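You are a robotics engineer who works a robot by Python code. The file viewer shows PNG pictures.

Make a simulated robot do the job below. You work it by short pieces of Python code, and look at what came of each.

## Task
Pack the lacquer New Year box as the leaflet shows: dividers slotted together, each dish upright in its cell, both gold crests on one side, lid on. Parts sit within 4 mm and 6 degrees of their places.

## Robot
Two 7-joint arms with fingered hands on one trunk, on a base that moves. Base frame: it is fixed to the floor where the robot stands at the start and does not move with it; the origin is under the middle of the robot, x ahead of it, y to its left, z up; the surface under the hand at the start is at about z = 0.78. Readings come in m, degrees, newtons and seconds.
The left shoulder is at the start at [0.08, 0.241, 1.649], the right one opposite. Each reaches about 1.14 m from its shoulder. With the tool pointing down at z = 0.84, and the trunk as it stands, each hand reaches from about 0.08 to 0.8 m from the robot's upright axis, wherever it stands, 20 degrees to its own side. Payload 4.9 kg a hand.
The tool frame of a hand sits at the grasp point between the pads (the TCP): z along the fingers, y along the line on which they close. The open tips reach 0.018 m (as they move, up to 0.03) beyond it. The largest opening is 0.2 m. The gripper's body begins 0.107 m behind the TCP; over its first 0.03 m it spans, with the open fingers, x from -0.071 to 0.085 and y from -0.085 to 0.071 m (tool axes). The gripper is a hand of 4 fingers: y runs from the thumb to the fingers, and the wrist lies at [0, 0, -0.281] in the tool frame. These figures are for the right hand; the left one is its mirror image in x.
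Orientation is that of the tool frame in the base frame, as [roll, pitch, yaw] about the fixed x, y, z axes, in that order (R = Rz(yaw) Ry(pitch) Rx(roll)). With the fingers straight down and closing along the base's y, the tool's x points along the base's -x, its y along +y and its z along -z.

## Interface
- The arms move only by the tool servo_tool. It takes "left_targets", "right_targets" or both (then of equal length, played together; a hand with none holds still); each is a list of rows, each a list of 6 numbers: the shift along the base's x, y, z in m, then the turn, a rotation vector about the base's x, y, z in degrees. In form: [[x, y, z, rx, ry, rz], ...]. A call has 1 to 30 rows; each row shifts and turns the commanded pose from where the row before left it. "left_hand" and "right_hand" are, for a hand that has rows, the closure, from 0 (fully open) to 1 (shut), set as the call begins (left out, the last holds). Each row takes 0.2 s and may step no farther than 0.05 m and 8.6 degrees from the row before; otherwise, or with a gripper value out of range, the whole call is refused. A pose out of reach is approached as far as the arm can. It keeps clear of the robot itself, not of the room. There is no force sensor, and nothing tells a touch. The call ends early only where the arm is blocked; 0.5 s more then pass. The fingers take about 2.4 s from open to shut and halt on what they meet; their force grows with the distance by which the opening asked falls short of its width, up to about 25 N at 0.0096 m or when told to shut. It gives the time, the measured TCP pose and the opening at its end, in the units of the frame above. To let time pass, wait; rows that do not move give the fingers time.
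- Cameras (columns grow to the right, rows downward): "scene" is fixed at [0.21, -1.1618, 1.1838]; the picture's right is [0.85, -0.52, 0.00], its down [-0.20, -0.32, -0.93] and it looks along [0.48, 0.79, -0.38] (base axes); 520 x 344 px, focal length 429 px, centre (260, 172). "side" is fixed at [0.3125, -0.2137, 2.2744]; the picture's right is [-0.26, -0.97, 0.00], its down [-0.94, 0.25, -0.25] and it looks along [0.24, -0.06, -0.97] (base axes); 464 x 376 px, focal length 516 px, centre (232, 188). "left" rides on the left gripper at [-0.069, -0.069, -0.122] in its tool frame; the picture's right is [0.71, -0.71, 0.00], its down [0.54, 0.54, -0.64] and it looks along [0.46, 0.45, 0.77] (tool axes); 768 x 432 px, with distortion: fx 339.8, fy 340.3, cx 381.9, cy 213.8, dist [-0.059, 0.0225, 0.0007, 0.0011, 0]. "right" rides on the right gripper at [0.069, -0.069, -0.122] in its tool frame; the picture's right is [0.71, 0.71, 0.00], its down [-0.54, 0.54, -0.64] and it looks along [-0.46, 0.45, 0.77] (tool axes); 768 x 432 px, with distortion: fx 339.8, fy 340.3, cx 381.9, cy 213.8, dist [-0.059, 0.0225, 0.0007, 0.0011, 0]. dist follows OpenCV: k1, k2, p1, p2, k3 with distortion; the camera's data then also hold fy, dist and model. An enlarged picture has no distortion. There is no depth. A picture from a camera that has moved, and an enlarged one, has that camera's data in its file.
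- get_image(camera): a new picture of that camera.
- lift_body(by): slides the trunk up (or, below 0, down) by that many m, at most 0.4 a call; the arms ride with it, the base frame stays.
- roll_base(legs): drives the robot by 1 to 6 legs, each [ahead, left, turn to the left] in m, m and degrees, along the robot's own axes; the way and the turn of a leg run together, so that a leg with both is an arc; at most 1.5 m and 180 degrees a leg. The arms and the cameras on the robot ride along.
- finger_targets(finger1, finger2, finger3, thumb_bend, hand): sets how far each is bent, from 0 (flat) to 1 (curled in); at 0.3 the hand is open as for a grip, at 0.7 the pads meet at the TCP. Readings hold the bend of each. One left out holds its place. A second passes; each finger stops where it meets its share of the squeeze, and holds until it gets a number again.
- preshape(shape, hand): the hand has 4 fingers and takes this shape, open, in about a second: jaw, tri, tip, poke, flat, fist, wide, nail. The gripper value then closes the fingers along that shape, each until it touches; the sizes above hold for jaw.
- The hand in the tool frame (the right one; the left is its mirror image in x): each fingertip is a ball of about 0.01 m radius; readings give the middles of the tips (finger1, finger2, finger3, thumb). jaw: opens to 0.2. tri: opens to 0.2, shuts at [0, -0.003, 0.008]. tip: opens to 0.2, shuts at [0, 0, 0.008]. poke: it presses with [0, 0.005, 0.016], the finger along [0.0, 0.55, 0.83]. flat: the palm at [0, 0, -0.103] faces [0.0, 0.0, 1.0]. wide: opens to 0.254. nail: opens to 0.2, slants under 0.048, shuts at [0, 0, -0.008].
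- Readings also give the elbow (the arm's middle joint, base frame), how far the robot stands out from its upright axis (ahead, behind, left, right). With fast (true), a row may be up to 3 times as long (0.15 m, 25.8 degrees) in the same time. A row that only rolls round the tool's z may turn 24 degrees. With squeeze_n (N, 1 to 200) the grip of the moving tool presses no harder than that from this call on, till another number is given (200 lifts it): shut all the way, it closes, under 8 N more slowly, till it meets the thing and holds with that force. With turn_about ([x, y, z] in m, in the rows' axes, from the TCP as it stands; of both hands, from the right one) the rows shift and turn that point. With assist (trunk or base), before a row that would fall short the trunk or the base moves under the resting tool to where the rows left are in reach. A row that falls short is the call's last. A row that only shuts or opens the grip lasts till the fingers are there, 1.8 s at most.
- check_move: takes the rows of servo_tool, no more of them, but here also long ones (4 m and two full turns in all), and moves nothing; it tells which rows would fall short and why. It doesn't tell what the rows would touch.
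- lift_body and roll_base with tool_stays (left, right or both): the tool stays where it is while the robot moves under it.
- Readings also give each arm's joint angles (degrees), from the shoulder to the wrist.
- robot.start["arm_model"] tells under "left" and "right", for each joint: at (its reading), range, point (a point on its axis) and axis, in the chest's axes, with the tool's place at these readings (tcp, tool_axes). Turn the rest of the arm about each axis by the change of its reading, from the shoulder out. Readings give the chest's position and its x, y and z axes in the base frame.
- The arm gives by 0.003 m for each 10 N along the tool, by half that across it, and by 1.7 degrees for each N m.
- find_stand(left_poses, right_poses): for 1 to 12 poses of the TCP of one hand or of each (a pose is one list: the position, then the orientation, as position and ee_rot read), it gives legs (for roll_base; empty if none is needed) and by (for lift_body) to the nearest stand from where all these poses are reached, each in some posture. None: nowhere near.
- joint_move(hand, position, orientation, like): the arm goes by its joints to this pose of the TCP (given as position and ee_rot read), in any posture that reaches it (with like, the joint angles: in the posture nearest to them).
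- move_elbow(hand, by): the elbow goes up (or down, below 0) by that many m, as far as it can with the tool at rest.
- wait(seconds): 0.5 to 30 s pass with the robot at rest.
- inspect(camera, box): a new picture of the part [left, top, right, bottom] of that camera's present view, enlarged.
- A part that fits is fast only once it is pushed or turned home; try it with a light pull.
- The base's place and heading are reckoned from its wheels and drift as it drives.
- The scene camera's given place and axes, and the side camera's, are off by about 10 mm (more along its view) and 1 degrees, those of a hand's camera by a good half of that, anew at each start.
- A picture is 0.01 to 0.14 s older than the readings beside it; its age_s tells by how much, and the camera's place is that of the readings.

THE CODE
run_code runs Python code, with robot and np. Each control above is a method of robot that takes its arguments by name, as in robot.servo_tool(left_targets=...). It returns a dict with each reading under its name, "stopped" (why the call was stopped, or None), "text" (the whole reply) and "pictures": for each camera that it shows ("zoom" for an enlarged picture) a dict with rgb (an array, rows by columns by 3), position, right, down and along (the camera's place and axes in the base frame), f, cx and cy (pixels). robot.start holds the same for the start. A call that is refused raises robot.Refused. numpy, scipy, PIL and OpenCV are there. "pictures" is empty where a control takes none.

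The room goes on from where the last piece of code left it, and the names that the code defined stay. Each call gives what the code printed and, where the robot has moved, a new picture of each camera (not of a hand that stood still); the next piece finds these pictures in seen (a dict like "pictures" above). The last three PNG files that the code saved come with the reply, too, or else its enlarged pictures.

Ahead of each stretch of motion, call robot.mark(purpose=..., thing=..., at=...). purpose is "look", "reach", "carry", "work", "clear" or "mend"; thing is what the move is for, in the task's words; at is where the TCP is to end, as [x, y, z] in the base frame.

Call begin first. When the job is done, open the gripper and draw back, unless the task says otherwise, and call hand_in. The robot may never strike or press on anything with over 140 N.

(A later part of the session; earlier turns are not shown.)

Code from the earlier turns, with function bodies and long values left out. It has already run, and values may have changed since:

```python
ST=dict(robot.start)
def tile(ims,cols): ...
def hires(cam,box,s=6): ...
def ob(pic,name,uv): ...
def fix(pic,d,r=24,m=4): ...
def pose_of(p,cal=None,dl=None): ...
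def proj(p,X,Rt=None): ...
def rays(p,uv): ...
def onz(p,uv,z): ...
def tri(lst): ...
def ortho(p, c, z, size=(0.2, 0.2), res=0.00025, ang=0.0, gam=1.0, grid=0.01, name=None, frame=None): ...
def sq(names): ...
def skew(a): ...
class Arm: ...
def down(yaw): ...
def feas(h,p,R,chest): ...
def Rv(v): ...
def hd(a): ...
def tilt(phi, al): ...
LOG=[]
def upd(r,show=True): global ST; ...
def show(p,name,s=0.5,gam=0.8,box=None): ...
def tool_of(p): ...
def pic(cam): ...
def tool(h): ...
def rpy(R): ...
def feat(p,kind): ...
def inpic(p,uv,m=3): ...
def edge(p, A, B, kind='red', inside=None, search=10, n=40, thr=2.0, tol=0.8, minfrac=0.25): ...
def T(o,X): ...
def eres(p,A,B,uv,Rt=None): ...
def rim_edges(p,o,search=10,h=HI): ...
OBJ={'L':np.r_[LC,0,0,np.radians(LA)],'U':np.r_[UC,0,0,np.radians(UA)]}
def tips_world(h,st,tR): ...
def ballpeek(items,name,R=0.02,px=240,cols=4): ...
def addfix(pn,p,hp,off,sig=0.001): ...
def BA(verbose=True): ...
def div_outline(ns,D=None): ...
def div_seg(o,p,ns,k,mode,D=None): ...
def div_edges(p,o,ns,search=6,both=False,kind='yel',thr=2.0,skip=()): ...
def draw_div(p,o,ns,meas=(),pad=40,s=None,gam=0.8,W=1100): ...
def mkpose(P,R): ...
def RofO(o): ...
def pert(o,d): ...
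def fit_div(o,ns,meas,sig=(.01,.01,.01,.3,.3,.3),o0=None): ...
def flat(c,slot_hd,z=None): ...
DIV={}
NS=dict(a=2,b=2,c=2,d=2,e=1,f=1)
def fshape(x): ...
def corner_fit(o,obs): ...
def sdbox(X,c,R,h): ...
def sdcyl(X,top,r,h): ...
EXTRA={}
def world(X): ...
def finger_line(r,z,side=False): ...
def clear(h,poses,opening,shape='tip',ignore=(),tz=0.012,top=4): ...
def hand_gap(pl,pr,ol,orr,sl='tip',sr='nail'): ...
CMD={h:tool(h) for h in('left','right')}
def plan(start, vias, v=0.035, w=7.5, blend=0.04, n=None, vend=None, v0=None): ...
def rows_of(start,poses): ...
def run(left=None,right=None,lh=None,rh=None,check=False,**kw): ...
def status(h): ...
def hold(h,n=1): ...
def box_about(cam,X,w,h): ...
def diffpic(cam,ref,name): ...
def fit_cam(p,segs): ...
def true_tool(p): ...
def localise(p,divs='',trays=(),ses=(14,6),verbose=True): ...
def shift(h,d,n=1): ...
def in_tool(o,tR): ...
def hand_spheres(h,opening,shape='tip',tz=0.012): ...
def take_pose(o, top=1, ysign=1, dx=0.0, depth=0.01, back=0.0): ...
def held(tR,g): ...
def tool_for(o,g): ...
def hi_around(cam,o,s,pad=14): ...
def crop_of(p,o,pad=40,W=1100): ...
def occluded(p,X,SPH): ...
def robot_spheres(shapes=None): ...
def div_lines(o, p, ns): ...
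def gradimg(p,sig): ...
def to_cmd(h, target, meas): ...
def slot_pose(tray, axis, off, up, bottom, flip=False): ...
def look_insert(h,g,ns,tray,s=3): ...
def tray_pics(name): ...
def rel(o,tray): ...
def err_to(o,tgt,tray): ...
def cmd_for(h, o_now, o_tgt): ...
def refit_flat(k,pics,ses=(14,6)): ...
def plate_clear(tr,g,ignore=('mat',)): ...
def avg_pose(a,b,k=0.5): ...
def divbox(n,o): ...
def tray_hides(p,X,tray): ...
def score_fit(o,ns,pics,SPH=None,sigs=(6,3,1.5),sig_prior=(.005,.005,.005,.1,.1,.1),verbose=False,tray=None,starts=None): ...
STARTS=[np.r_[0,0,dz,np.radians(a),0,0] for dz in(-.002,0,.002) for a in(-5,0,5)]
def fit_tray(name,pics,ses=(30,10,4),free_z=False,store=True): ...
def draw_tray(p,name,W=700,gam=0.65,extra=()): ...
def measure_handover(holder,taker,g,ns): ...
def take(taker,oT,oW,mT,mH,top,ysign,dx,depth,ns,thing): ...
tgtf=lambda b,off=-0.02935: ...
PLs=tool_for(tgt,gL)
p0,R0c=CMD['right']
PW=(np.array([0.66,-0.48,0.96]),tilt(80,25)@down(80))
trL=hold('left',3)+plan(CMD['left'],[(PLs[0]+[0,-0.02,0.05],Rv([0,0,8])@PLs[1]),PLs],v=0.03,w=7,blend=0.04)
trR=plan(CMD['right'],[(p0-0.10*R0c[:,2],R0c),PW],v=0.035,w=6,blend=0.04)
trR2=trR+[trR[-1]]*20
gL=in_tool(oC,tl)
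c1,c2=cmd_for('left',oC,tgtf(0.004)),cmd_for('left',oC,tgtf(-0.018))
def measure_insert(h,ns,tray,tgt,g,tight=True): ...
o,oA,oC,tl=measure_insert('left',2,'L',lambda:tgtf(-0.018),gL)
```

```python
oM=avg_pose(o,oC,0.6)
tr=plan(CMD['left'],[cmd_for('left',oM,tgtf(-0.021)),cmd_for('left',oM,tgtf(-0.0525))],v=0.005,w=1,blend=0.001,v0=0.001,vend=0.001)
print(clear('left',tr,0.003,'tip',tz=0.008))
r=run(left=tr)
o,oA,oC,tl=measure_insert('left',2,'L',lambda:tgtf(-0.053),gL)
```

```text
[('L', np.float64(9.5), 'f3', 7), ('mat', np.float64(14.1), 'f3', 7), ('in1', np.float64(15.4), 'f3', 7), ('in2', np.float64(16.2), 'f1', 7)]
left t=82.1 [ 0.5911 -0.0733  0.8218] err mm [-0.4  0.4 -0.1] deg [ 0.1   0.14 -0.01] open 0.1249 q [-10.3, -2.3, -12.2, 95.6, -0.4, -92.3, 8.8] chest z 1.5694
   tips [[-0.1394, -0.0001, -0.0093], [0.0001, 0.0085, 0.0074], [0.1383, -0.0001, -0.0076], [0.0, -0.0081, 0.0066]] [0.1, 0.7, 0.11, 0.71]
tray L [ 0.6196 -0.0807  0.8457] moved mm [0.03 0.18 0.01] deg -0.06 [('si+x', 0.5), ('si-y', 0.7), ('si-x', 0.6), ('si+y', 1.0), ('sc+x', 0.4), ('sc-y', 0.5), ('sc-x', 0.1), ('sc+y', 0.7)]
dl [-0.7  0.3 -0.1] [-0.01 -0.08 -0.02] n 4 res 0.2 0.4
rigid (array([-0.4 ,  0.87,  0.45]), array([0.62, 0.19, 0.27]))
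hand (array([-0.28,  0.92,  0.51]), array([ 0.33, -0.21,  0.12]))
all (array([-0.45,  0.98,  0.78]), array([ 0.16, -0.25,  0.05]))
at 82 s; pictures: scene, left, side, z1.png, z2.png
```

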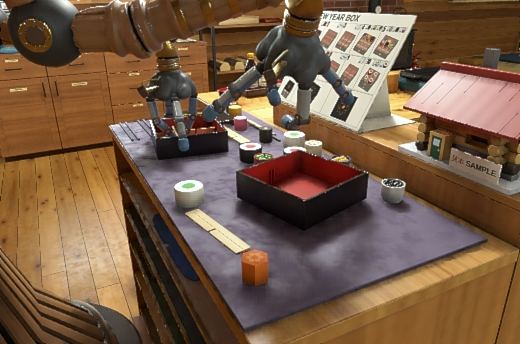

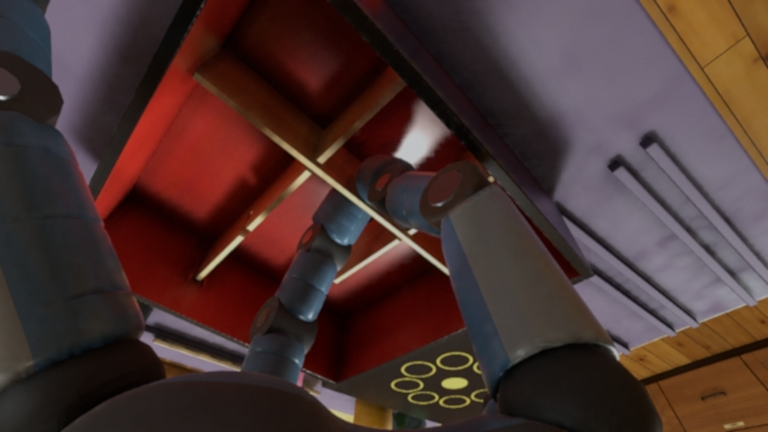

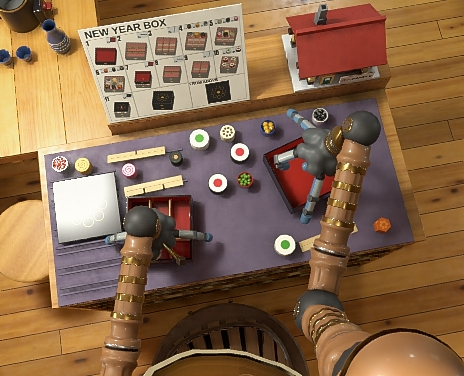

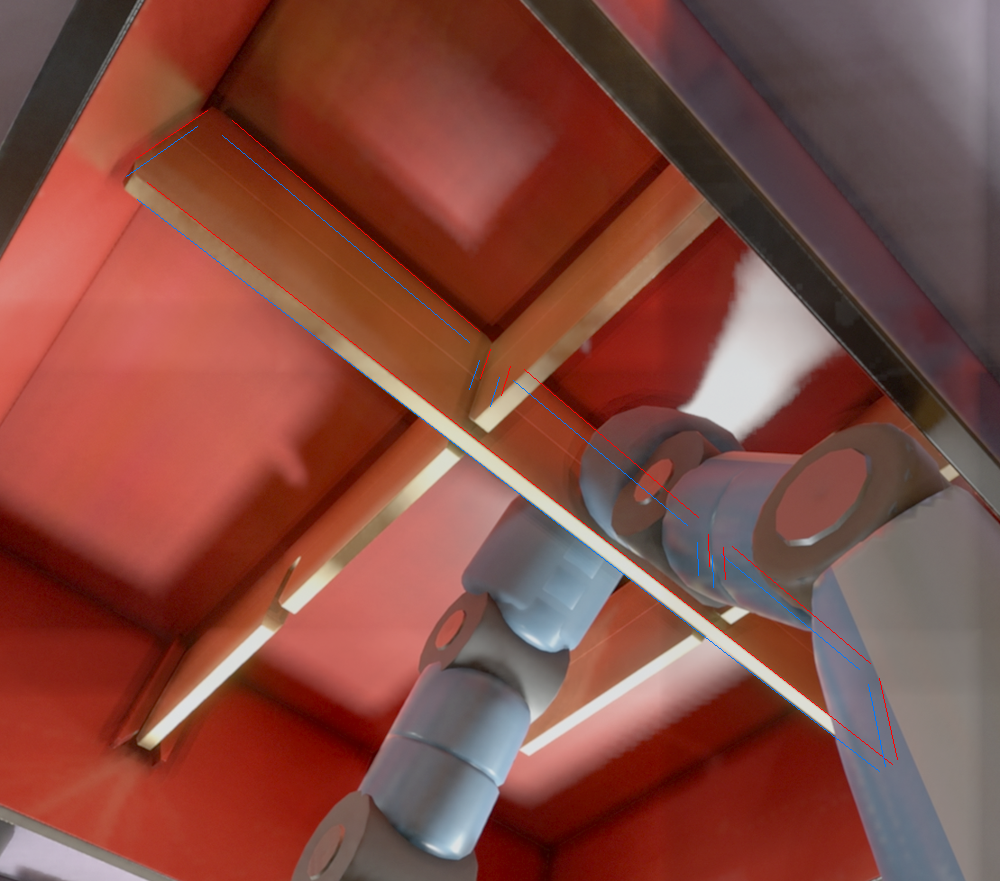

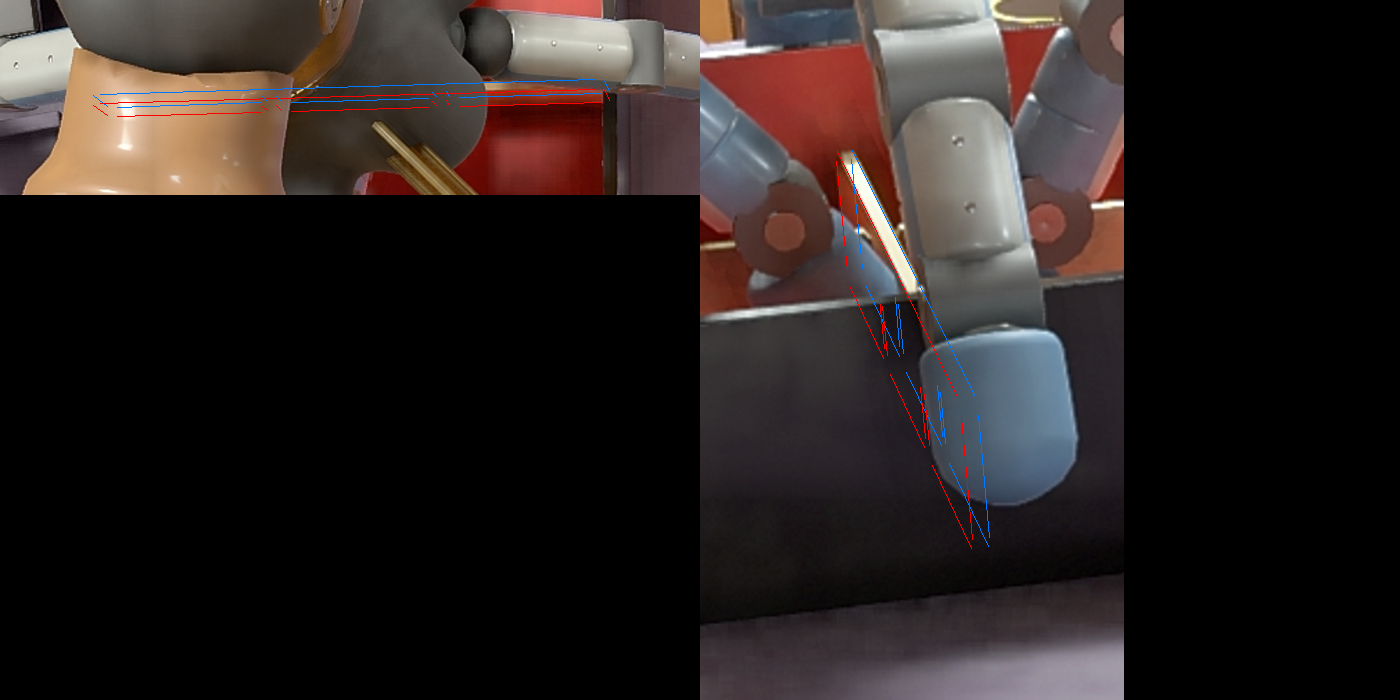

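```python
p0,R0c=CMD['left']; g=p0+[-0.029,-0.018,0]
robot.mark(purpose='work',thing='lower tray',at=g.tolist())
r=run(left=plan(CMD['left'],[(g,R0c)],v=0.008,v0=0.002,vend=0.001))
OBJ['L'][:2]+=[-0.028,-0.017]
St,Ct=tray_pics('L'); fit_tray('L',[St,Ct])
robot.mark(purpose='clear',thing='third divider',at=(g+[0,0,0.09]).tolist())
r=run(left=hold('left'),lh=0.89)
St,Ct=tray_pics('L'); fit_tray('L',[St,Ct])
P=hires('left',[110,0,640,380],2); show(P,'z1.png',1,0.6)
```

```text
left t=83.4 [ 0.5612 -0.0919  0.8228] err mm [-1.4 -0.2  0.9] deg [ 0.11 -0.04  0.15] open 0.1249 q [-11.7, -4.7, -13.9, 98.1, -1.2, -92.3, 11.9] chest z 1.5694
   tips [[-0.1394, -0.0001, -0.0093], [0.0001, 0.0085, 0.0074], [0.1383, -0.0001, -0.0076], [0.0, -0.0081, 0.0066]] [0.1, 0.7, 0.11, 0.71]
tray L [ 0.5924 -0.0967  0.8457] moved mm [0.8  1.02 0.05] deg 1.56 [('si+x', 0.4), ('si-y', 0.8), ('si-x', 1.5), ('si+y', 2.4), ('sc+x', 0.4), ('sc-y', 1.2), ('sc-x', 0.7), ('sc+y', 0.5)]
left t=85.1 [ 0.5629 -0.0923  0.8242] err mm [ 0.4 -0.6  2.3] deg [0.12 0.1  0.01] open 0.0227 q [-11.7, -4.6, -13.9, 98.1, -1.1, -92.6, 11.8] chest z 1.5694
   tips [[-0.1467, 0.0004, -0.014], [0.0003, 0.0212, 0.0081], [0.1446, -0.0002, -0.0121], [0.0, -0.0213, 0.0083]] [0.0, 0.66, 0.0, 0.65]
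tray L [ 0.5913 -0.0968  0.8457] moved mm [-1.1  -0.03 -0.01] deg 0.1 [('si+x', 0.6), ('si-y', 0.2), ('si-x', 0.2), ('si+y', 0.3), ('sc+x', 0.5), ('sc-y', 0.9), ('sc-x', 0.4), ('sc+y', 0.6)]
at 85 s; pictures: scene, left, side, z1.png
```

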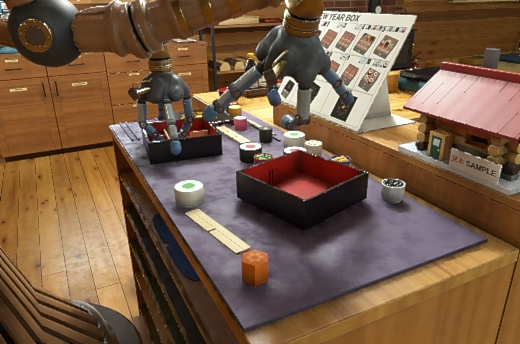

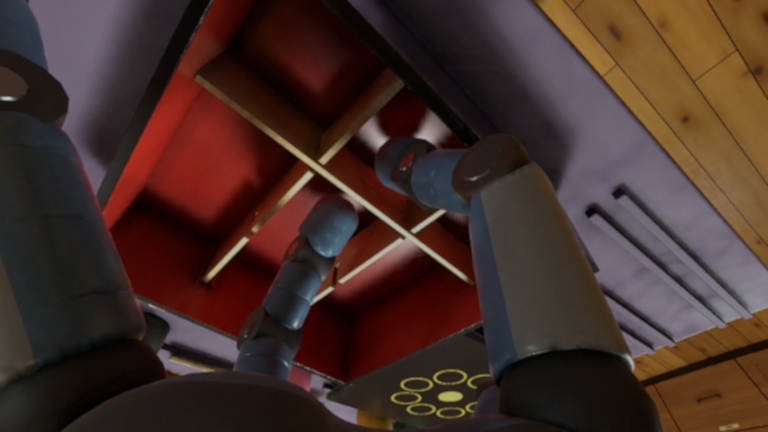

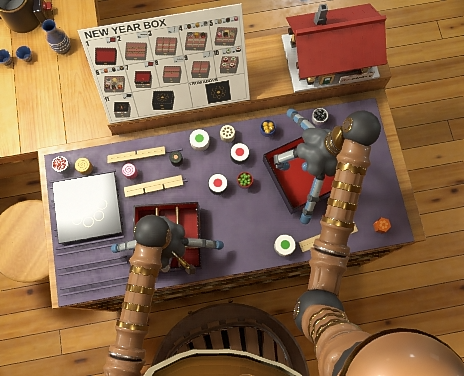

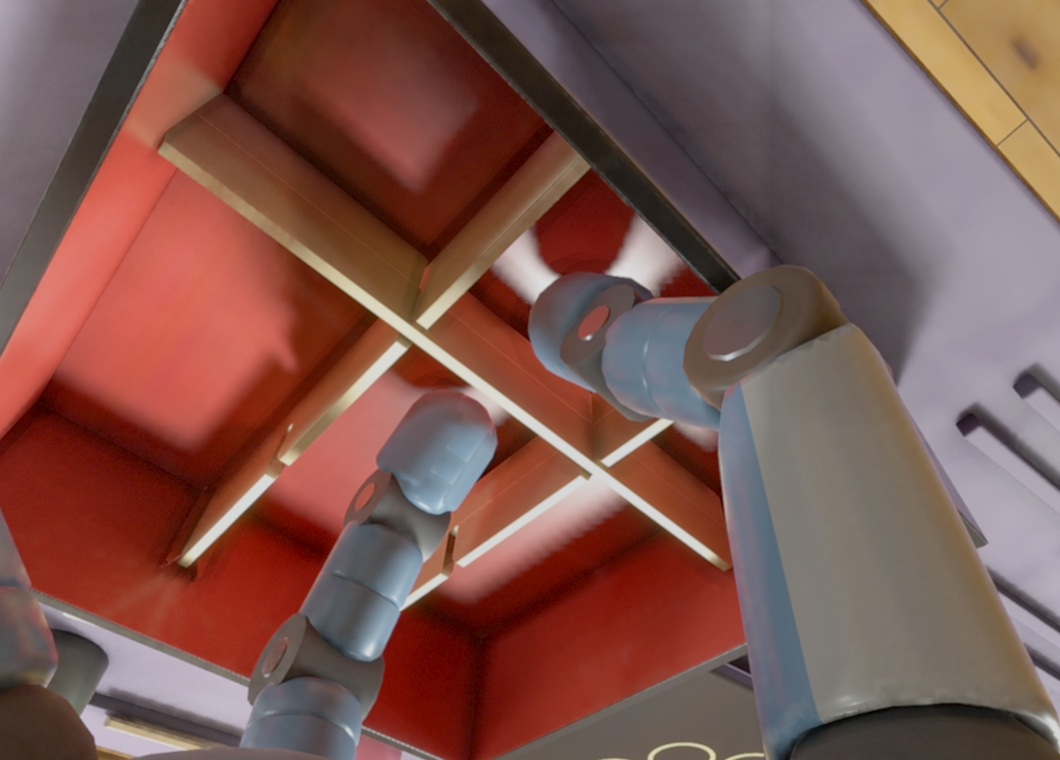

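```python
import inspect as _i
for h in ('left','right'):
    status(h)
names=[n for n,v in globals().items() if callable(v) and getattr(v,'__module__',None) in (None,'__main__',globals().get('__name__')) and hasattr(v,'__code__')]
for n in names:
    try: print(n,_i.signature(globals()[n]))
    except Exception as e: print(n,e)
```

```text
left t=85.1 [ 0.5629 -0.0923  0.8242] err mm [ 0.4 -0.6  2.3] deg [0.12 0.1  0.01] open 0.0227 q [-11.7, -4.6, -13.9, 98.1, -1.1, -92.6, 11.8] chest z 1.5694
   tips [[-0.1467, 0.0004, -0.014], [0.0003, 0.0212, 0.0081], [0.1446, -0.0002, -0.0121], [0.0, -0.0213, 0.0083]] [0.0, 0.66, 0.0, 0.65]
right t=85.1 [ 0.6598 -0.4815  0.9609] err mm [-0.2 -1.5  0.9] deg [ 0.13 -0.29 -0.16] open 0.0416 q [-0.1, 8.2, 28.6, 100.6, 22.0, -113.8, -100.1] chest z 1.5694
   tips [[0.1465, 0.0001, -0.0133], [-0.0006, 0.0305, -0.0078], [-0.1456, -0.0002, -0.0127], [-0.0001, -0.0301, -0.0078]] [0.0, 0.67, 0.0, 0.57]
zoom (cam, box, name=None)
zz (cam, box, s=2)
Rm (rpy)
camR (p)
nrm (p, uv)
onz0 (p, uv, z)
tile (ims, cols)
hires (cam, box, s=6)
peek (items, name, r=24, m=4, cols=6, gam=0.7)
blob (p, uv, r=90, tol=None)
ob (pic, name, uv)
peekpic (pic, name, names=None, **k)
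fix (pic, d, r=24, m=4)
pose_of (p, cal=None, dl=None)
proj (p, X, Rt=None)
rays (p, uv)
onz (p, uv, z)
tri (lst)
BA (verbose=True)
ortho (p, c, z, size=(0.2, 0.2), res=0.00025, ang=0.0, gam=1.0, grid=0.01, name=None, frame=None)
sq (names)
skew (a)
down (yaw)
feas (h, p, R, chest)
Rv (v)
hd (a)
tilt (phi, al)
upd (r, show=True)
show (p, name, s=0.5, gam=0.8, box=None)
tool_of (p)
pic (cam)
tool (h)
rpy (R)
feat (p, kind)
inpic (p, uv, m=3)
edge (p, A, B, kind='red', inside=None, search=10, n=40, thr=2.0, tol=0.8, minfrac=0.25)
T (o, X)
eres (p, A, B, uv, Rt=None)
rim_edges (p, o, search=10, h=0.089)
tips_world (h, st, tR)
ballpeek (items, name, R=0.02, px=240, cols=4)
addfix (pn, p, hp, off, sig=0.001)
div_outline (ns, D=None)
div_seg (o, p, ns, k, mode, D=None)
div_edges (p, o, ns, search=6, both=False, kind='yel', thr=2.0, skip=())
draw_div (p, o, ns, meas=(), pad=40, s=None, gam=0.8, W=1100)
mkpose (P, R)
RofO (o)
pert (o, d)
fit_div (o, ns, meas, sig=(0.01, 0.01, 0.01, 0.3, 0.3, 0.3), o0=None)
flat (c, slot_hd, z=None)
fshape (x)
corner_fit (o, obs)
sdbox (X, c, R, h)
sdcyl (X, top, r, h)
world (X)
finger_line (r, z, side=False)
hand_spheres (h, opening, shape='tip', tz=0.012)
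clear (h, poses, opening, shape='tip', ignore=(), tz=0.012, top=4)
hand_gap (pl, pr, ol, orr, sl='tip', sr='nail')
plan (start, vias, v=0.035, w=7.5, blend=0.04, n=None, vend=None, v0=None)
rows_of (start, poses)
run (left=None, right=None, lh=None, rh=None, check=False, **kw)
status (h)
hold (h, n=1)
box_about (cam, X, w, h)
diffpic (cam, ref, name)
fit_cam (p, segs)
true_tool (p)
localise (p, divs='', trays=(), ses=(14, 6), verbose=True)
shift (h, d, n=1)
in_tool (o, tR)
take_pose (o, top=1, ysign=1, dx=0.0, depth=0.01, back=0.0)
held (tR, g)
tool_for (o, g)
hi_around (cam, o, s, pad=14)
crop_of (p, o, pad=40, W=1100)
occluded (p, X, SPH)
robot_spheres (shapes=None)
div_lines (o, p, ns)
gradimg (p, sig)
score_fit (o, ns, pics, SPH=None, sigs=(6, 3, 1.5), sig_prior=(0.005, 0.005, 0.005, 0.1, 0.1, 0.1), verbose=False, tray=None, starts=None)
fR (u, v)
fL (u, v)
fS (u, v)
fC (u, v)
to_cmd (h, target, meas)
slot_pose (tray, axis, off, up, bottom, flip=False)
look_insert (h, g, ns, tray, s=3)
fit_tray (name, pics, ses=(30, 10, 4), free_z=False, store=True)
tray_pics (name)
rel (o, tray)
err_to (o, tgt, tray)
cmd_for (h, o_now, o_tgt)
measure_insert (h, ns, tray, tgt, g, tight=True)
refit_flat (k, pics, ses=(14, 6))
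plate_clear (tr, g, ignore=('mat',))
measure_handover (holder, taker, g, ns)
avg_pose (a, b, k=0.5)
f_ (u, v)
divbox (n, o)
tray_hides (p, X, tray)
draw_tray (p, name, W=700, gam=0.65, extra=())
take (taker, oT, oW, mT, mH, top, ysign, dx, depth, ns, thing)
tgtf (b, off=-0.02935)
at 85 s; pictures: none, as the robot has not moved
```

```python
S=pic('scene');C=pic('side')
from PIL import Image
Image.fromarray(S['rgb']).resize((1040,688),Image.LANCZOS).save('s.png')
Image.fromarray(C['rgb']).resize((928,752),Image.LANCZOS).save('c.png')
Lp=pic('left'); Image.fromarray(Lp['rgb']).save('l.png')
```

```text
at 85 s; pictures: s.png, c.png, l.png
```

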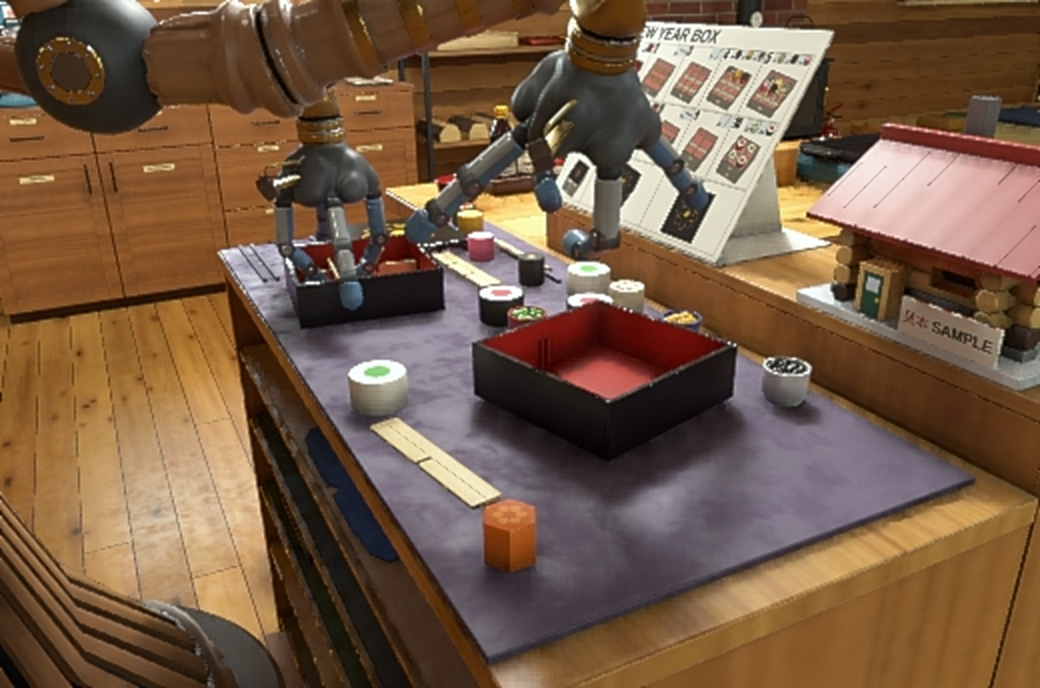

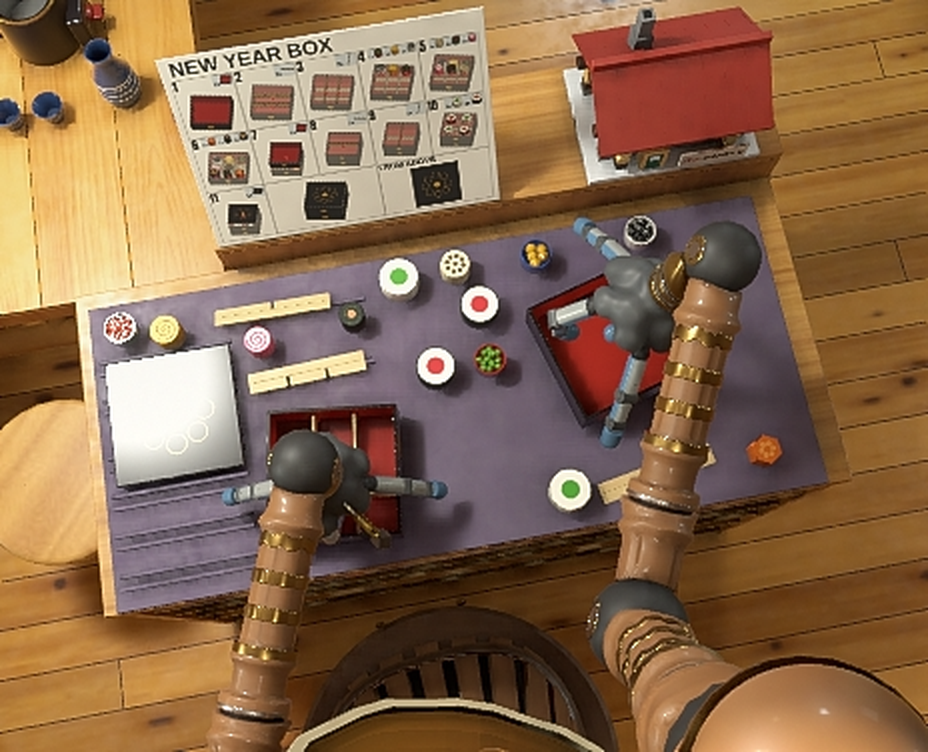

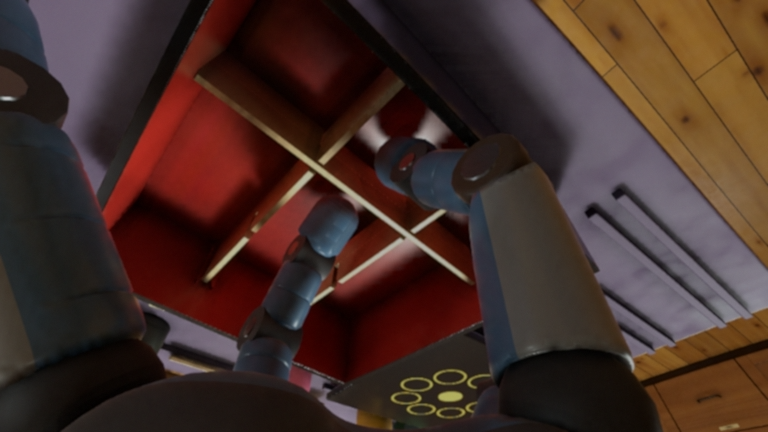

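```python
last={}
for r in LOG:
    if 'time' not in r: continue
    for h in('left','right'):
        if h+'_bend' in r:
            key=(tuple(r[h+'_bend']),r.get(h+'_shape'))
            if last.get(h)!=key:
                last[h]=key
                print('%.1f'%r['time'],h,r.get(h+'_shape'),r[h+'_opening'],r[h+'_bend'],np.array(r[h+'_fingertips'])[[0,2]][:,[0,2]].round(3).tolist(),np.array(r[h+'_fingertips'])[[1,3]][:,1:].round(4).tolist(), 'z',r[h+'_position'][2] if h+'_position' in r else '')
print([k for k in LOG[-1].keys()])
print(LOG[-1]['text'])
Sx=hi_around('side',DIV['d'],6,14);Cx=hi_around('scene',DIV['d'],6,14)
od=refit_flat('d',[Sx,Cx])
tile([draw_div(p,od,2,[],pad=40,W=700) for p in(Sx,Cx)],2).save('z1.png')
print(NS)
```

```text
2.1 left jaw 0.2003 [0.3, 0.3, 0.3, 0.3] [[-0.11, 0.008], [0.11, 0.009]] [[0.1092, 0.0089], [-0.1103, 0.0089]] z 1.0407
2.1 right jaw 0.2 [0.3, 0.3, 0.3, 0.3] [[0.109, 0.008], [-0.109, 0.008]] [[0.1097, 0.0078], [-0.1101, 0.0084]] z 1.0593
4.5 right nail 0.2 [0.0, 0.3, 0.0, 0.3] [[0.144, -0.011], [-0.144, -0.011]] [[0.1097, 0.0078], [-0.1101, 0.0084]] z 0.981
5.4 left tip 0.2003 [0.0, 0.3, 0.0, 0.3] [[-0.142, -0.01], [0.141, -0.01]] [[0.1092, 0.0089], [-0.1103, 0.0089]] z 0.9606
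9.1 right nail 0.0388 [0.0, 0.68, 0.0, 0.57] [[0.141, -0.01], [-0.145, -0.013]] [[0.0276, -0.0079], [-0.0296, -0.0079]] z 0.8291
12.0 right nail 0.0271 [0.0, 0.71, 0.0, 0.6] [[0.143, -0.01], [-0.146, -0.012]] [[0.023, -0.0091], [-0.0222, -0.009]] z 0.7893
13.1 right nail 0.0246 [0.16, 0.71, 0.19, 0.6] [[0.13, -0.001], [-0.126, 0.0]] [[0.0221, -0.0074], [-0.021, -0.0078]] z 0.8104
17.8 left tip 0.0307 [0.0, 0.64, 0.0, 0.64] [[-0.145, -0.013], [0.145, -0.012]] [[0.0243, 0.0088], [-0.0257, 0.0077]] z 0.9895
17.8 right nail 0.0246 [0.23, 0.71, 0.22, 0.6] [[0.121, 0.004], [-0.121, 0.004]] [[0.0208, -0.0079], [-0.021, -0.0078]] z 0.9384
21.3 left tip 0.0005 [0.15, 0.7, 0.15, 0.7] [[-0.131, -0.004], [0.132, -0.003]] [[0.0094, 0.008], [-0.0083, 0.0068]] z 0.9445
22.2 left fingers 0.1256 [0.06, 0.7, 0.0, 0.7] [[-0.14, -0.01], [0.14, -0.01]] [[0.0094, 0.008], [-0.0083, 0.0068]] z 0.9445
23.7 left fingers 0.1257 [0.05, 0.7, 0.0, 0.7] [[-0.14, -0.01], [0.14, -0.01]] [[0.0094, 0.008], [-0.0083, 0.0068]] z 0.9449
23.7 right nail 0.0416 [0.0, 0.67, 0.0, 0.57] [[0.145, -0.013], [-0.144, -0.013]] [[0.0299, -0.0079], [-0.0298, -0.0073]] z 0.9384
31.8 left fingers 0.128 [0.05, 0.65, 0.0, 0.63] [[-0.14, -0.01], [0.14, -0.01]] [[0.024, 0.0066], [-0.0268, 0.0081]] z 0.8196
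34.2 left fingers 0.128 [0.05, 0.63, 0.0, 0.63] [[-0.14, -0.01], [0.14, -0.01]] [[0.0264, 0.0087], [-0.0268, 0.0081]] z 0.9145
34.9 right nail 0.0275 [0.0, 0.71, 0.0, 0.6] [[0.146, -0.013], [-0.145, -0.011]] [[0.0228, -0.008], [-0.0233, -0.0079]] z 0.789
36.0 right nail 0.0241 [0.16, 0.71, 0.14, 0.6] [[0.128, 0.001], [-0.134, -0.004]] [[0.0214, -0.0085], [-0.0217, -0.0077]] z 0.8123
39.7 right nail 0.0239 [0.15, 0.71, 0.18, 0.6] [[0.131, -0.001], [-0.125, 0.003]] [[0.0214, -0.0085], [-0.0208, -0.0081]] z 0.9334
42.3 left fingers 0.1254 [0.05, 0.67, 0.0, 0.7] [[-0.14, -0.01], [0.14, -0.01]] [[0.0169, 0.0081], [-0.0011, 0.0041]] z 0.9426
43.6 left fingers 0.1262 [0.05, 0.73, 0.0, 0.7] [[-0.14, -0.01], [0.14, -0.01]] [[0.0052, 0.003], [-0.0121, 0.0092]] z 0.9424
43.6 right nail 0.0035 [0.0, 0.74, 0.0, 0.64] [[0.14, -0.007], [-0.144, -0.011]] [[0.0106, -0.0085], [-0.0125, -0.0077]] z 0.9336
44.5 left fingers 0.1257 [0.05, 0.72, 0.0, 0.7] [[-0.14, -0.01], [0.14, -0.01]] [[0.0069, 0.0022], [-0.0092, 0.0086]] z 0.9425
44.5 right nail 0.042 [0.0, 0.67, 0.0, 0.57] [[0.146, -0.013], [-0.144, -0.012]] [[0.0303, -0.0078], [-0.0307, -0.0078]] z 0.9335
58.3 left fingers 0.1257 [0.05, 0.65, 0.0, 0.69] [[-0.14, -0.01], [0.14, -0.01]] [[0.0258, 0.0048], [-0.0105, 0.0074]] z 0.8241
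60.1 left fingers 0.1258 [0.05, 0.65, 0.0, 0.71] [[-0.14, -0.01], [0.14, -0.01]] [[0.0213, 0.0083], [-0.0059, 0.0044]] z 0.9544
60.8 right nail 0.0268 [0.0, 0.7, 0.0, 0.6] [[0.146, -0.013], [-0.143, -0.011]] [[0.0234, -0.0089], [-0.0213, -0.0076]] z 0.7891
61.9 right nail 0.025 [0.18, 0.71, 0.14, 0.6] [[0.128, -0.001], [-0.131, -0.001]] [[0.0222, -0.0082], [-0.0219, -0.0081]] z 0.811
62.7 left tip 0.0302 [0.0, 0.64, 0.0, 0.64] [[-0.146, -0.013], [0.145, -0.012]] [[0.0234, 0.0078], [-0.0257, 0.0077]] z 0.9542
62.7 right nail 0.025 [0.22, 0.71, 0.14, 0.6] [[0.121, 0.004], [-0.132, -0.002]] [[0.0222, -0.0082], [-0.0219, -0.0081]] z 0.8109
71.9 left tip 0.0001 [0.13, 0.7, 0.13, 0.71] [[-0.135, -0.005], [0.135, -0.004]] [[0.0085, 0.0074], [-0.0081, 0.0066]] z 0.9442
73.4 left tip 0.0001 [0.26, 0.7, 0.22, 0.71] [[-0.116, 0.006], [0.12, 0.005]] [[0.0085, 0.0074], [-0.0081, 0.0066]] z 0.9445
73.4 right nail 0.0415 [0.0, 0.67, 0.0, 0.57] [[0.141, -0.01], [-0.145, -0.012]] [[0.0305, -0.0078], [-0.0301, -0.0078]] z 0.9316
77.4 left tip 0.0001 [0.26, 0.7, 0.23, 0.71] [[-0.116, 0.006], [0.12, 0.005]] [[0.0085, 0.0074], [-0.0081, 0.0066]] z 0.8827
78.4 left fingers 0.1217 [0.12, 0.7, 0.13, 0.71] [[-0.136, -0.007], [0.136, -0.006]] [[0.0085, 0.0074], [-0.0081, 0.0066]] z 0.8825
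80.0 left fingers 0.1249 [0.1, 0.7, 0.11, 0.71] [[-0.139, -0.009], [0.138, -0.008]] [[0.0085, 0.0074], [-0.0081, 0.0066]] z 0.8552
85.1 left tip 0.0227 [0.0, 0.66, 0.0, 0.65] [[-0.147, -0.014], [0.145, -0.012]] [[0.0212, 0.0081], [-0.0213, 0.0083]] z 0.8221
['stopped', 'text', 'time', 'left_position', 'left_ee_rot', 'left_opening', 'left_shape', 'left_bend', 'left_fingertips', 'left_joint angles', 'left_elbow', 'right_position', 'right_ee_rot', 'right_opening', 'right_shape', 'right_bend', 'right_fingertips', 'right_joint angles', 'right_elbow', "left joints allow a turn about the tool's z of", 'trunk travel left (down, up)', 'robot x, y, heading', 'stands out', 'chest position', 'chest axes']
time: 85.1
left_position: [0.5638, -0.0917, 0.8221]
left_ee_rot: [179.2, 0.2, 76.2]
left_opening: 0.0227
left_shape: tip
left_bend: [0.0, 0.66, 0.0, 0.65]
left_fingertips: [[-0.1467, 0.0004, -0.014], [0.0003, 0.0212, 0.0081], [0.1446, -0.0002, -0.0121], [0.0, -0.0213, 0.0083]]
left_joint angles: [-11.7, -4.6, -13.9, 98.1, -1.1, -92.6, 11.8]
left_elbow: [0.1811, 0.0909, 1.1213]
right_position: [0.6596, -0.4803, 0.9607]
right_ee_rot: [154.9, 0.1, 169.9]
right_opening: 0.0416
right_shape: nail
right_bend: [0.0, 0.67, 0.0, 0.57]
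right_fingertips: [[0.1465, 0.0001, -0.0133], [-0.0006, 0.0305, -0.0078], [-0.1456, -0.0002, -0.0127], [-0.0001, -0.0301, -0.0078]]
right_joint angles: [-0.1, 8.2, 28.6, 100.6, 22.0, -113.8, -100.1]
right_elbow: [0.28, -0.401, 1.1317]
left joints allow a turn about the tool's z of: [180.0, -160.0]
trunk travel left (down, up): [-0.587, 0.253]
robot x, y, heading: [0.1011, -0.1392, 0.2]
stands out: [0.717, 0.3, 0.332, 0.521]
chest position: [0.1037, -0.142, 1.5694]
chest axes: [[1.0, 0.0, -0.0027], [0.0, 1.0, 0.0009], [0.0027, -0.0009, 1.0]]
d moved [-0.  -0.  -0.1] 0.0 n 20 res 0.24
{'a': 2, 'b': 2, 'c': 2, 'd': 2, 'e': 1, 'f': 1}
at 85 s; pictures: z1.png
```

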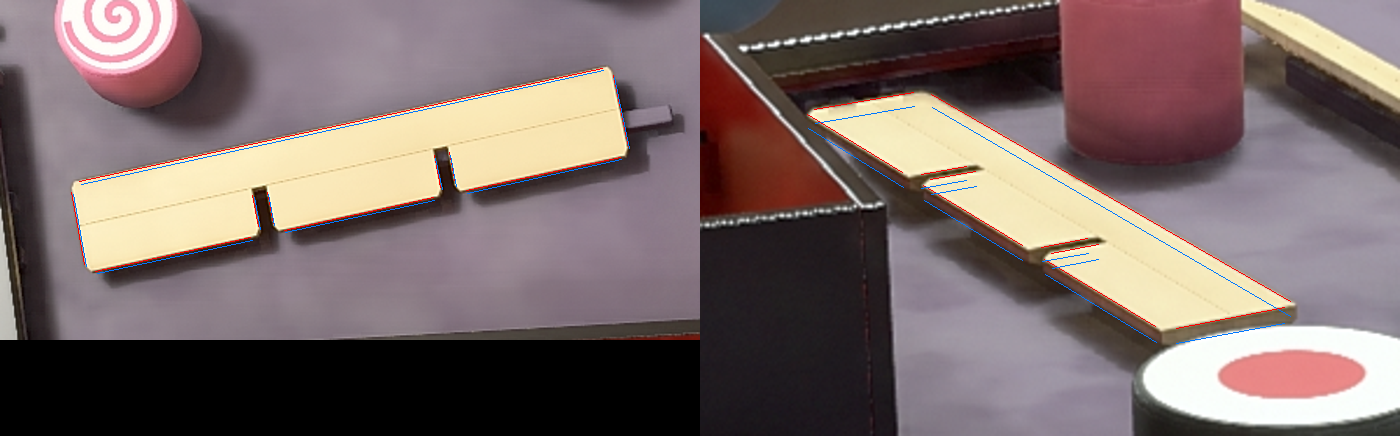

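```python
def finger_line(r,z,side=False):
    if side: return [(0.055,-0.107,.0135),(0.055+(r-.055)*.52,-0.107+(z+.107)*.48,.0145),(0.055+(r-.055)*.84,-0.107+(z+.107)*.8,.0125),(r,z,.0115)]
    rm=np.interp(r,[.01,.035,.11],[.045,.060,.094]); k=np.interp(r,[.01,.035,.11],[.012,.009,-.002])
    return [(0.055,-0.107,.0135),(rm,z-0.058,.0145),(r+k,z-0.022,.0125),(r+0.001,z,.011)]
for k in('in1','in2'): EXTRA.pop(k,None)
divbox('in1',slot_pose('L','x',0.02935,True,-0.053)); divbox('in2',slot_pose('L','x',-0.02935,True,-0.053)); divbox('in3',slot_pose('L','y',-0.02935,False,-0.053))
DIV['d']=od; Rd=RofO(od); print(Rd.round(3))
for off in(0.042,0.047,0.052):
  for dy in(0,3,5):
    for tl in(0,2,4):
        yd=np.degrees(od[5])-90+dy
        R=tilt(yd+90,tl)@down(yd); c=od[:3]-Rd[:,0]*off+[0,0,0.0012]; p=c-R[:,2]*0.008
        print(off,dy,tl,clear('left',[(p,R)],0.04,'tip',ignore=('mat','div_d'),tz=0.008,top=4))
```

```text
[[ 0.044 -0.999 -0.002]
 [ 0.999  0.044 -0.001]
 [ 0.001 -0.002  1.   ]]
0.042 0 0 [('lid', np.float64(-1.9), 'f0', 0), ('R1', np.float64(-0.7), 'f2', 0), ('L', np.float64(5.6), 'f3', 0), ('kelp', np.float64(14.5), 'f1', 0)]
0.042 0 2 [('R1', np.float64(-0.8), 'f2', 0), ('lid', np.float64(2.9), 'f0', 0), ('L', np.float64(5.8), 'f3', 0), ('kelp', np.float64(13.4), 'f1', 0)]
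0.042 0 4 [('R1', np.float64(-0.8), 'f2', 0), ('L', np.float64(6.1), 'f3', 0), ('lid', np.float64(7.9), 'f0', 0), ('kelp', np.float64(12.2), 'f1', 0)]
0.042 3 0 [('lid', np.float64(-1.6), 'f0', 0), ('L', np.float64(6.1), 'f3', 0), ('R1', np.float64(6.7), 'f2', 0), ('kelp', np.float64(16.7), 'f1', 0)]
0.042 3 2 [('lid', np.float64(3.1), 'f0', 0), ('L', np.float64(6.4), 'f3', 0), ('R1', np.float64(6.6), 'f2', 0), ('kelp', np.float64(15.5), 'f1', 0)]
0.042 3 4 [('R1', np.float64(6.6), 'f2', 0), ('L', np.float64(6.7), 'f3', 0), ('lid', np.float64(8.1), 'f0', 0), ('kelp', np.float64(14.3), 'f1', 0)]
0.042 5 0 [('lid', np.float64(-1.3), 'f0', 0), ('L', np.float64(6.4), 'f3', 0), ('R1', np.float64(11.6), 'f2', 0), ('kelp', np.float64(18.2), 'f1', 0)]
0.042 5 2 [('lid', np.float64(3.4), 'f0', 0), ('L', np.float64(6.9), 'f3', 0), ('R1', np.float64(11.5), 'f2', 0), ('kelp', np.float64(17.0), 'f1', 0)]
0.042 5 4 [('L', np.float64(7.2), 'f3', 0), ('lid', np.float64(8.3), 'f0', 0), ('R1', np.float64(11.4), 'f2', 0), ('kelp', np.float64(15.8), 'f1', 0)]
0.047 0 0 [('R1', np.float64(-1.0), 'f2', 0), ('lid', np.float64(1.5), 'f0', 0), ('L', np.float64(6.3), 'f3', 0), ('kelp', np.float64(10.1), 'f1', 0)]
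0.047 0 2 [('R1', np.float64(-1.1), 'f2', 0), ('lid', np.float64(5.6), 'f0', 0), ('L', np.float64(6.5), 'f3', 0), ('kelp', np.float64(9.0), 'f1', 0)]
0.047 0 4 [('R1', np.float64(-1.2), 'f2', 0), ('L', np.float64(6.8), 'f3', 0), ('kelp', np.float64(7.9), 'f1', 0), ('lid', np.float64(10.1), 'f0', 0)]
0.047 3 0 [('lid', np.float64(1.9), 'f0', 0), ('R1', np.float64(6.2), 'f2', 0), ('L', np.float64(6.7), 'f3', 0), ('kelp', np.float64(12.3), 'f1', 0)]
0.047 3 2 [('lid', np.float64(5.9), 'f0', 0), ('R1', np.float64(6.0), 'f2', 0), ('L', np.float64(7.1), 'f3', 0), ('kelp', np.float64(11.1), 'f1', 0)]
0.047 3 4 [('R1', np.float64(5.9), 'f2', 0), ('L', np.float64(7.4), 'f3', 0), ('kelp', np.float64(10.0), 'f1', 0), ('lid', np.float64(10.4), 'f0', 0)]
0.047 5 0 [('lid', np.float64(2.3), 'f0', 0), ('L', np.float64(7.1), 'f3', 0), ('R1', np.float64(11.0), 'f2', 0), ('kelp', np.float64(13.7), 'f1', 0)]
0.047 5 2 [('lid', np.float64(6.2), 'f0', 0), ('L', np.float64(7.6), 'f3', 0), ('R1', np.float64(10.8), 'f2', 0), ('kelp', np.float64(12.6), 'f1', 0)]
0.047 5 4 [('L', np.float64(8.0), 'f3', 0), ('R1', np.float64(10.6), 'f2', 0), ('lid', np.float64(10.7), 'f0', 0), ('kelp', np.float64(11.4), 'f1', 0)]
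0.052 0 0 [('R1', np.float64(-1.0), 'f2', 0), ('lid', np.float64(5.6), 'f0', 0), ('kelp', np.float64(5.9), 'f1', 0), ('L', np.float64(7.0), 'f3', 0)]
0.052 0 2 [('R1', np.float64(-1.3), 'f2', 0), ('kelp', np.float64(4.9), 'f1', 0), ('L', np.float64(7.2), 'f3', 0), ('lid', np.float64(9.1), 'f0', 0)]
0.052 0 4 [('R1', np.float64(-1.5), 'f2', 0), ('kelp', np.float64(3.9), 'f1', 0), ('L', np.float64(7.5), 'f3', 0), ('lid', np.float64(13.2), 'f0', 0)]
0.052 3 0 [('lid', np.float64(6.1), 'f0', 0), ('R1', np.float64(6.2), 'f2', 0), ('L', np.float64(7.5), 'f3', 0), ('kelp', np.float64(8.0), 'f1', 0)]
0.052 3 2 [('R1', np.float64(5.8), 'f2', 0), ('kelp', np.float64(6.9), 'f1', 0), ('L', np.float64(7.8), 'f3', 0), ('lid', np.float64(9.5), 'f0', 0)]
0.052 3 4 [('R1', np.float64(5.5), 'f2', 0), ('kelp', np.float64(5.8), 'f1', 0), ('L', np.float64(8.2), 'f3', 0), ('lid', np.float64(13.5), 'f0', 0)]
0.052 5 0 [('lid', np.float64(6.6), 'f0', 0), ('L', np.float64(7.9), 'f3', 0), ('kelp', np.float64(9.4), 'f1', 0), ('R1', np.float64(11.0), 'f2', 0)]
0.052 5 2 [('kelp', np.float64(8.3), 'f1', 0), ('L', np.float64(8.3), 'f3', 0), ('lid', np.float64(9.9), 'f0', 0), ('R1', np.float64(10.5), 'f2', 0)]
0.052 5 4 [('kelp', np.float64(7.1), 'f1', 0), ('L', np.float64(8.7), 'f3', 0), ('R1', np.float64(10.2), 'f2', 0), ('lid', np.float64(13.9), 'f0', 0)]
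at 85 s; pictures: none, as the robot has not moved
```

```python
yd=np.degrees(od[5])-90+3; Rpk=tilt(yd+90,3)@down(yd); ppk=od[:3]-Rd[:,0]*0.043+[0,0,0.0012]-Rpk[:,2]*0.008
gD=in_tool(od,(ppk,Rpk)); print(ppk,gD)
chest=np.array(ST['chest position'])
for P in([0.60,-0.27,0.93],[0.64,-0.25,0.93],[0.64,-0.25,0.95]):
  for phi in(-80,-90,-100,-110):
    for al in(55,62):
        Rh=tilt(phi,al)@down(phi); Ph=(np.array(P),Rh); oh=held(Ph,gD)
        PT=take_pose(oh,-1,-1,0.,0.009); PB=take_pose(oh,-1,-1,0.,0.009,0.055)
        fl=feas('left',*Ph,chest); fr=feas('right',*PT,chest); fb=feas('right',*PB,chest)
        print(P,phi,al,'L',round(fl[0],1),fl[1].round(0),'R',round(fr[0],1),round(fb[0],1),fr[1].round(0),hand_gap(Ph,PT,0.03,0.03,'tipin','tip'),clear('left',[Ph],0.03,'tipin',top=1),clear('right',[PT],0.03,'tip',top=1))
for hdg in(168,-12):
    f=feas('right',np.array([0.62,-0.103,0.89]),down(hdg),chest); print(hdg,f[0],f[1].round(0))
```

```text
[ 0.7536 -0.1335  0.8065] (array([0.0428, 0.0023, 0.0114]), array([[ 0.9973,  0.0522,  0.0514],
       [ 0.0523, -0.9986, -0.0018],
       [ 0.0513,  0.0045, -0.9987]]))
[0.6, -0.27, 0.93] -80 55 L 49.2 [-47.  -7.  24.  98.  52. -64. -67.] R 9.4 3.1 [  18.    4.  -11.   98.   36. -106.  -94.] (np.float64(8.4), 'f2', 'f0') [('L', np.float64(52.8), 'f3', 0)] [('R1', np.float64(84.6), 'f3', 0)]
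[0.6, -0.27, 0.93] -80 62 L 50.5 [-57.  -9.  32.  94.  63. -59. -75.] R 9.3 2.6 [  14.    3.  -11.  101.   29. -106.  -92.] (np.float64(8.4), 'f2', 'f0') [('L', np.float64(45.2), 'f3', 0)] [('R1', np.float64(88.5), 'f3', 0)]
[0.6, -0.27, 0.93] -90 55 L 39.8 [-44.  -2.  25.  93.  54. -75. -77.] R 13.4 6.2 [  11.   -0.   -2.  102.   36. -102.  -87.] (np.float64(8.4), 'f2', 'f0') [('L', np.float64(52.3), 'f3', 0)] [('R1', np.float64(87.7), 'f3', 0)]
[0.6, -0.27, 0.93] -90 62 L 41.9 [-55.  -2.  37.  89.  63. -73. -84.] R 12.9 5.5 [   9.   -0.   -4.  105.   29. -102.  -84.] (np.float64(8.4), 'f2', 'f0') [('L', np.float64(44.6), 'f3', 0)] [('R1', np.float64(91.7), 'f3', 0)]
[0.6, -0.27, 0.93] -100 55 L -516.3 [-77.   8.  67.  87.  47. -90. 172.] R 18.5 11.1 [  6.  -4.   3. 106.  35. -96. -79.] (np.float64(8.4), 'f2', 'f0') [('L', np.float64(52.2), 'f3', 0)] [('R1', np.float64(91.8), 'f3', 0)]
[0.6, -0.27, 0.93] -100 62 L -474.4 [-82.  13.  80.  83.  49. -94. 172.] R 16.9 9.4 [  6.  -4.  -1. 108.  28. -98. -76.] (np.float64(8.4), 'f2', 'f0') [('L', np.float64(44.3), 'f3', 0)] [('peas', np.float64(95.2), 'f3', 0)]
[0.6, -0.27, 0.93] -110 55 L -117.2 [-41.  80. 147.  81. -69. -81. 172.] R 24.2 17.2 [  4.  -8.   5. 110.  34. -91. -71.] (np.float64(8.4), 'f2', 'f0') [('L', np.float64(52.2), 'f3', 0)] [('peas', np.float64(93.7), 'f3', 0)]
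[0.6, -0.27, 0.93] -110 62 L -117.5 [-38.  76. 147.  75. -69. -88. 172.] R 21.3 14.0 [  4.  -7.   1. 112.  26. -94. -67.] (np.float64(8.4), 'f2', 'f0') [('L', np.float64(44.4), 'f3', 0)] [('peas', np.float64(97.1), 'f3', 0)]
[0.64, -0.25, 0.93] -80 55 L 46.3 [-40.  -2.  23.  94.  52. -69. -72.] R 13.1 7.8 [  23.    9.  -21.   92.   39. -102.  -90.] (np.float64(8.4), 'f2', 'f0') [('L', np.float64(50.2), 'f3', 0)] [('R1', np.float64(77.1), 'f3', 0)]
[0.64, -0.25, 0.93] -80 62 L 49.5 [-52.  -4.  35.  90.  62. -65. -79.] R 12.5 6.6 [  19.    8.  -20.   95.   32. -103.  -88.] (np.float64(8.4), 'f2', 'f0') [('L', np.float64(44.0), 'f3', 0)] [('R1', np.float64(81.3), 'f3', 0)]
[0.64, -0.25, 0.93] -90 55 L 35.5 [-35.   3.  22.  88.  53. -79. -81.] R 16.2 9.5 [ 15.   5. -11.  97.  36. -99. -84.] (np.float64(8.4), 'f2', 'f0') [('L', np.float64(50.0), 'f3', 0)] [('R1', np.float64(77.1), 'f3', 0)]
[0.64, -0.25, 0.93] -90 62 L 36.0 [-45.   3.  34.  84.  60. -79. -88.] R 15.2 8.3 [  13.    5.  -12.   99.   29. -100.  -81.] (np.float64(8.4), 'f2', 'f0') [('L', np.float64(44.2), 'f3', 0)] [('R1', np.float64(81.3), 'f3', 0)]
[0.64, -0.25, 0.93] -100 55 L -137.3 [-37.  81. 147.  82. -65. -79. 172.] R 20.5 13.2 [ 10.   1.  -4. 101.  35. -95. -77.] (np.float64(8.4), 'f2', 'f0') [('L', np.float64(50.0), 'f3', 0)] [('R1', np.float64(77.5), 'f3', 0)]
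[0.64, -0.25, 0.93] -100 62 L -135.0 [-34.  77. 147.  77. -64. -86. 172.] R 18.7 11.3 [  9.   1.  -7. 103.  27. -96. -74.] (np.float64(8.4), 'f2', 'f0') [('L', np.float64(44.3), 'f3', 0)] [('R1', np.float64(81.8), 'f3', 0)]
[0.64, -0.25, 0.93] -110 55 L -126.5 [-36.  79. 147.  74. -73. -81. 172.] R 25.6 18.3 [  7.  -3.  -1. 105.  33. -89. -69.] (np.float64(8.4), 'f2', 'f0') [('L', np.float64(50.0), 'f3', 0)] [('R1', np.float64(78.8), 'f3', 0)]
[0.64, -0.25, 0.93] -110 62 L -127.9 [-33.  75. 147.  69. -72. -87. 172.] R 22.6 15.1 [  7.  -2.  -4. 107.  25. -92. -65.] (np.float64(8.4), 'f2', 'f0') [('L', np.float64(43.7), 'f3', 0)] [('R1', np.float64(83.2), 'f3', 0)]
[0.64, -0.25, 0.95] -80 55 L 44.5 [-39.  -3.  22.  97.  51. -70. -70.] R 11.2 6.5 [  25.    9.  -23.   94.   40. -104.  -88.] (np.float64(8.4), 'f2', 'f0') [('L', np.float64(70.1), 'f3', 0)] [('R1', np.float64(97.1), 'f3', 0)]
[0.64, -0.25, 0.95] -80 62 L 48.2 [-50.  -4.  34.  93.  61. -67. -76.] R 10.4 5.0 [  21.    9.  -22.   98.   32. -105.  -86.] (np.float64(8.4), 'f2', 'f0') [('L', np.float64(64.0), 'f3', 0)] [('R1', np.float64(101.3), 'f3', 0)]
[0.64, -0.25, 0.95] -90 55 L 34.0 [-34.   3.  20.  91.  53. -81. -79.] R 14.1 7.5 [  16.    5.  -12.   99.   37. -101.  -83.] (np.float64(8.4), 'f2', 'f0') [('L', np.float64(70.0), 'f3', 0)] [('R1', np.float64(97.1), 'f3', 0)]
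[0.64, -0.25, 0.95] -90 62 L 34.9 [-44.   3.  33.  88.  60. -80. -85.] R 12.9 6.2 [  14.    5.  -13.  102.   30. -102.  -80.] (np.float64(8.4), 'f2', 'f0') [('L', np.float64(64.2), 'f3', 0)] [('R1', np.float64(101.3), 'f3', 0)]
[0.64, -0.25, 0.95] -100 55 L -135.0 [-37.  84. 147.  85. -66. -80. 172.] R 18.3 11.0 [ 10.   1.  -4. 103.  35. -97. -76.] (np.float64(8.4), 'f2', 'f0') [('L', np.float64(70.0), 'f3', 0)] [('R1', np.float64(97.4), 'f3', 0)]
[0.64, -0.25, 0.95] -100 62 L -132.2 [-34.  80. 147.  80. -65. -86. 172.] R 16.3 9.0 [ 10.   2.  -8. 105.  28. -99. -72.] (np.float64(8.4), 'f2', 'f0') [('L', np.float64(64.2), 'f3', 0)] [('R1', np.float64(101.7), 'f3', 0)]
[0.64, -0.25, 0.95] -110 55 L -123.0 [-37.  82. 147.  78. -74. -82. 172.] R 23.3 15.9 [  7.  -3.  -1. 108.  33. -92. -67.] (np.float64(8.4), 'f2', 'f0') [('L', np.float64(70.0), 'f3', 0)] [('R1', np.float64(98.5), 'f3', 0)]
[0.64, -0.25, 0.95] -110 62 L -124.1 [-34.  78. 147.  72. -73. -88. 172.] R 20.1 12.6 [  7.  -2.  -4. 109.  25. -95. -64.] (np.float64(8.4), 'f2', 'f0') [('L', np.float64(63.7), 'f3', 0)] [('R1', np.float64(102.8), 'f3', 0)]
168 14.792445154615715 [   6.   11.  -46.   92.    8. -100. -128.]
-12 14.391840497008392 [  -8.   10.  -28.   92.    5. -101.   49.]
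at 85 s; pictures: none, as the robot has not moved
```

```python
p0,R0c=CMD['left']
tr=plan(CMD['left'],[(p0+[0,0,0.075],R0c),(ppk+[0,0,0.09],Rpk),(ppk+[0,0,0.032],Rpk)],v=0.04,blend=0.022)
print(len(tr),clear('left',tr[1:],0.023,'tip',ignore=('mat',),tz=0.008,top=6))
print([ (round(a[0][0],3),round(a[0][2],3)) for a in tr])
```

```text
11 [('R1', np.float64(14.2), 'f2', 9), ('div_d', np.float64(21.3), 'f1', 9), ('in3', np.float64(22.6), 'f3', 0), ('L', np.float64(22.9), 'f3', 0), ('in2', np.float64(26.8), 'f1', 0), ('in1', np.float64(27.7), 'f3', 0)]
[(np.float64(0.563), np.float64(0.833)), (np.float64(0.563), np.float64(0.858)), (np.float64(0.57), np.float64(0.893)), (np.float64(0.608), np.float64(0.897)), (np.float64(0.647), np.float64(0.897)), (np.float64(0.687), np.float64(0.897)), (np.float64(0.725), np.float64(0.897)), (np.float64(0.752), np.float64(0.885)), (np.float64(0.754), np.float64(0.861)), (np.float64(0.754), np.float64(0.846)), (np.float64(0.754), np.float64(0.839))]
at 85 s; pictures: none, as the robot has not moved
```

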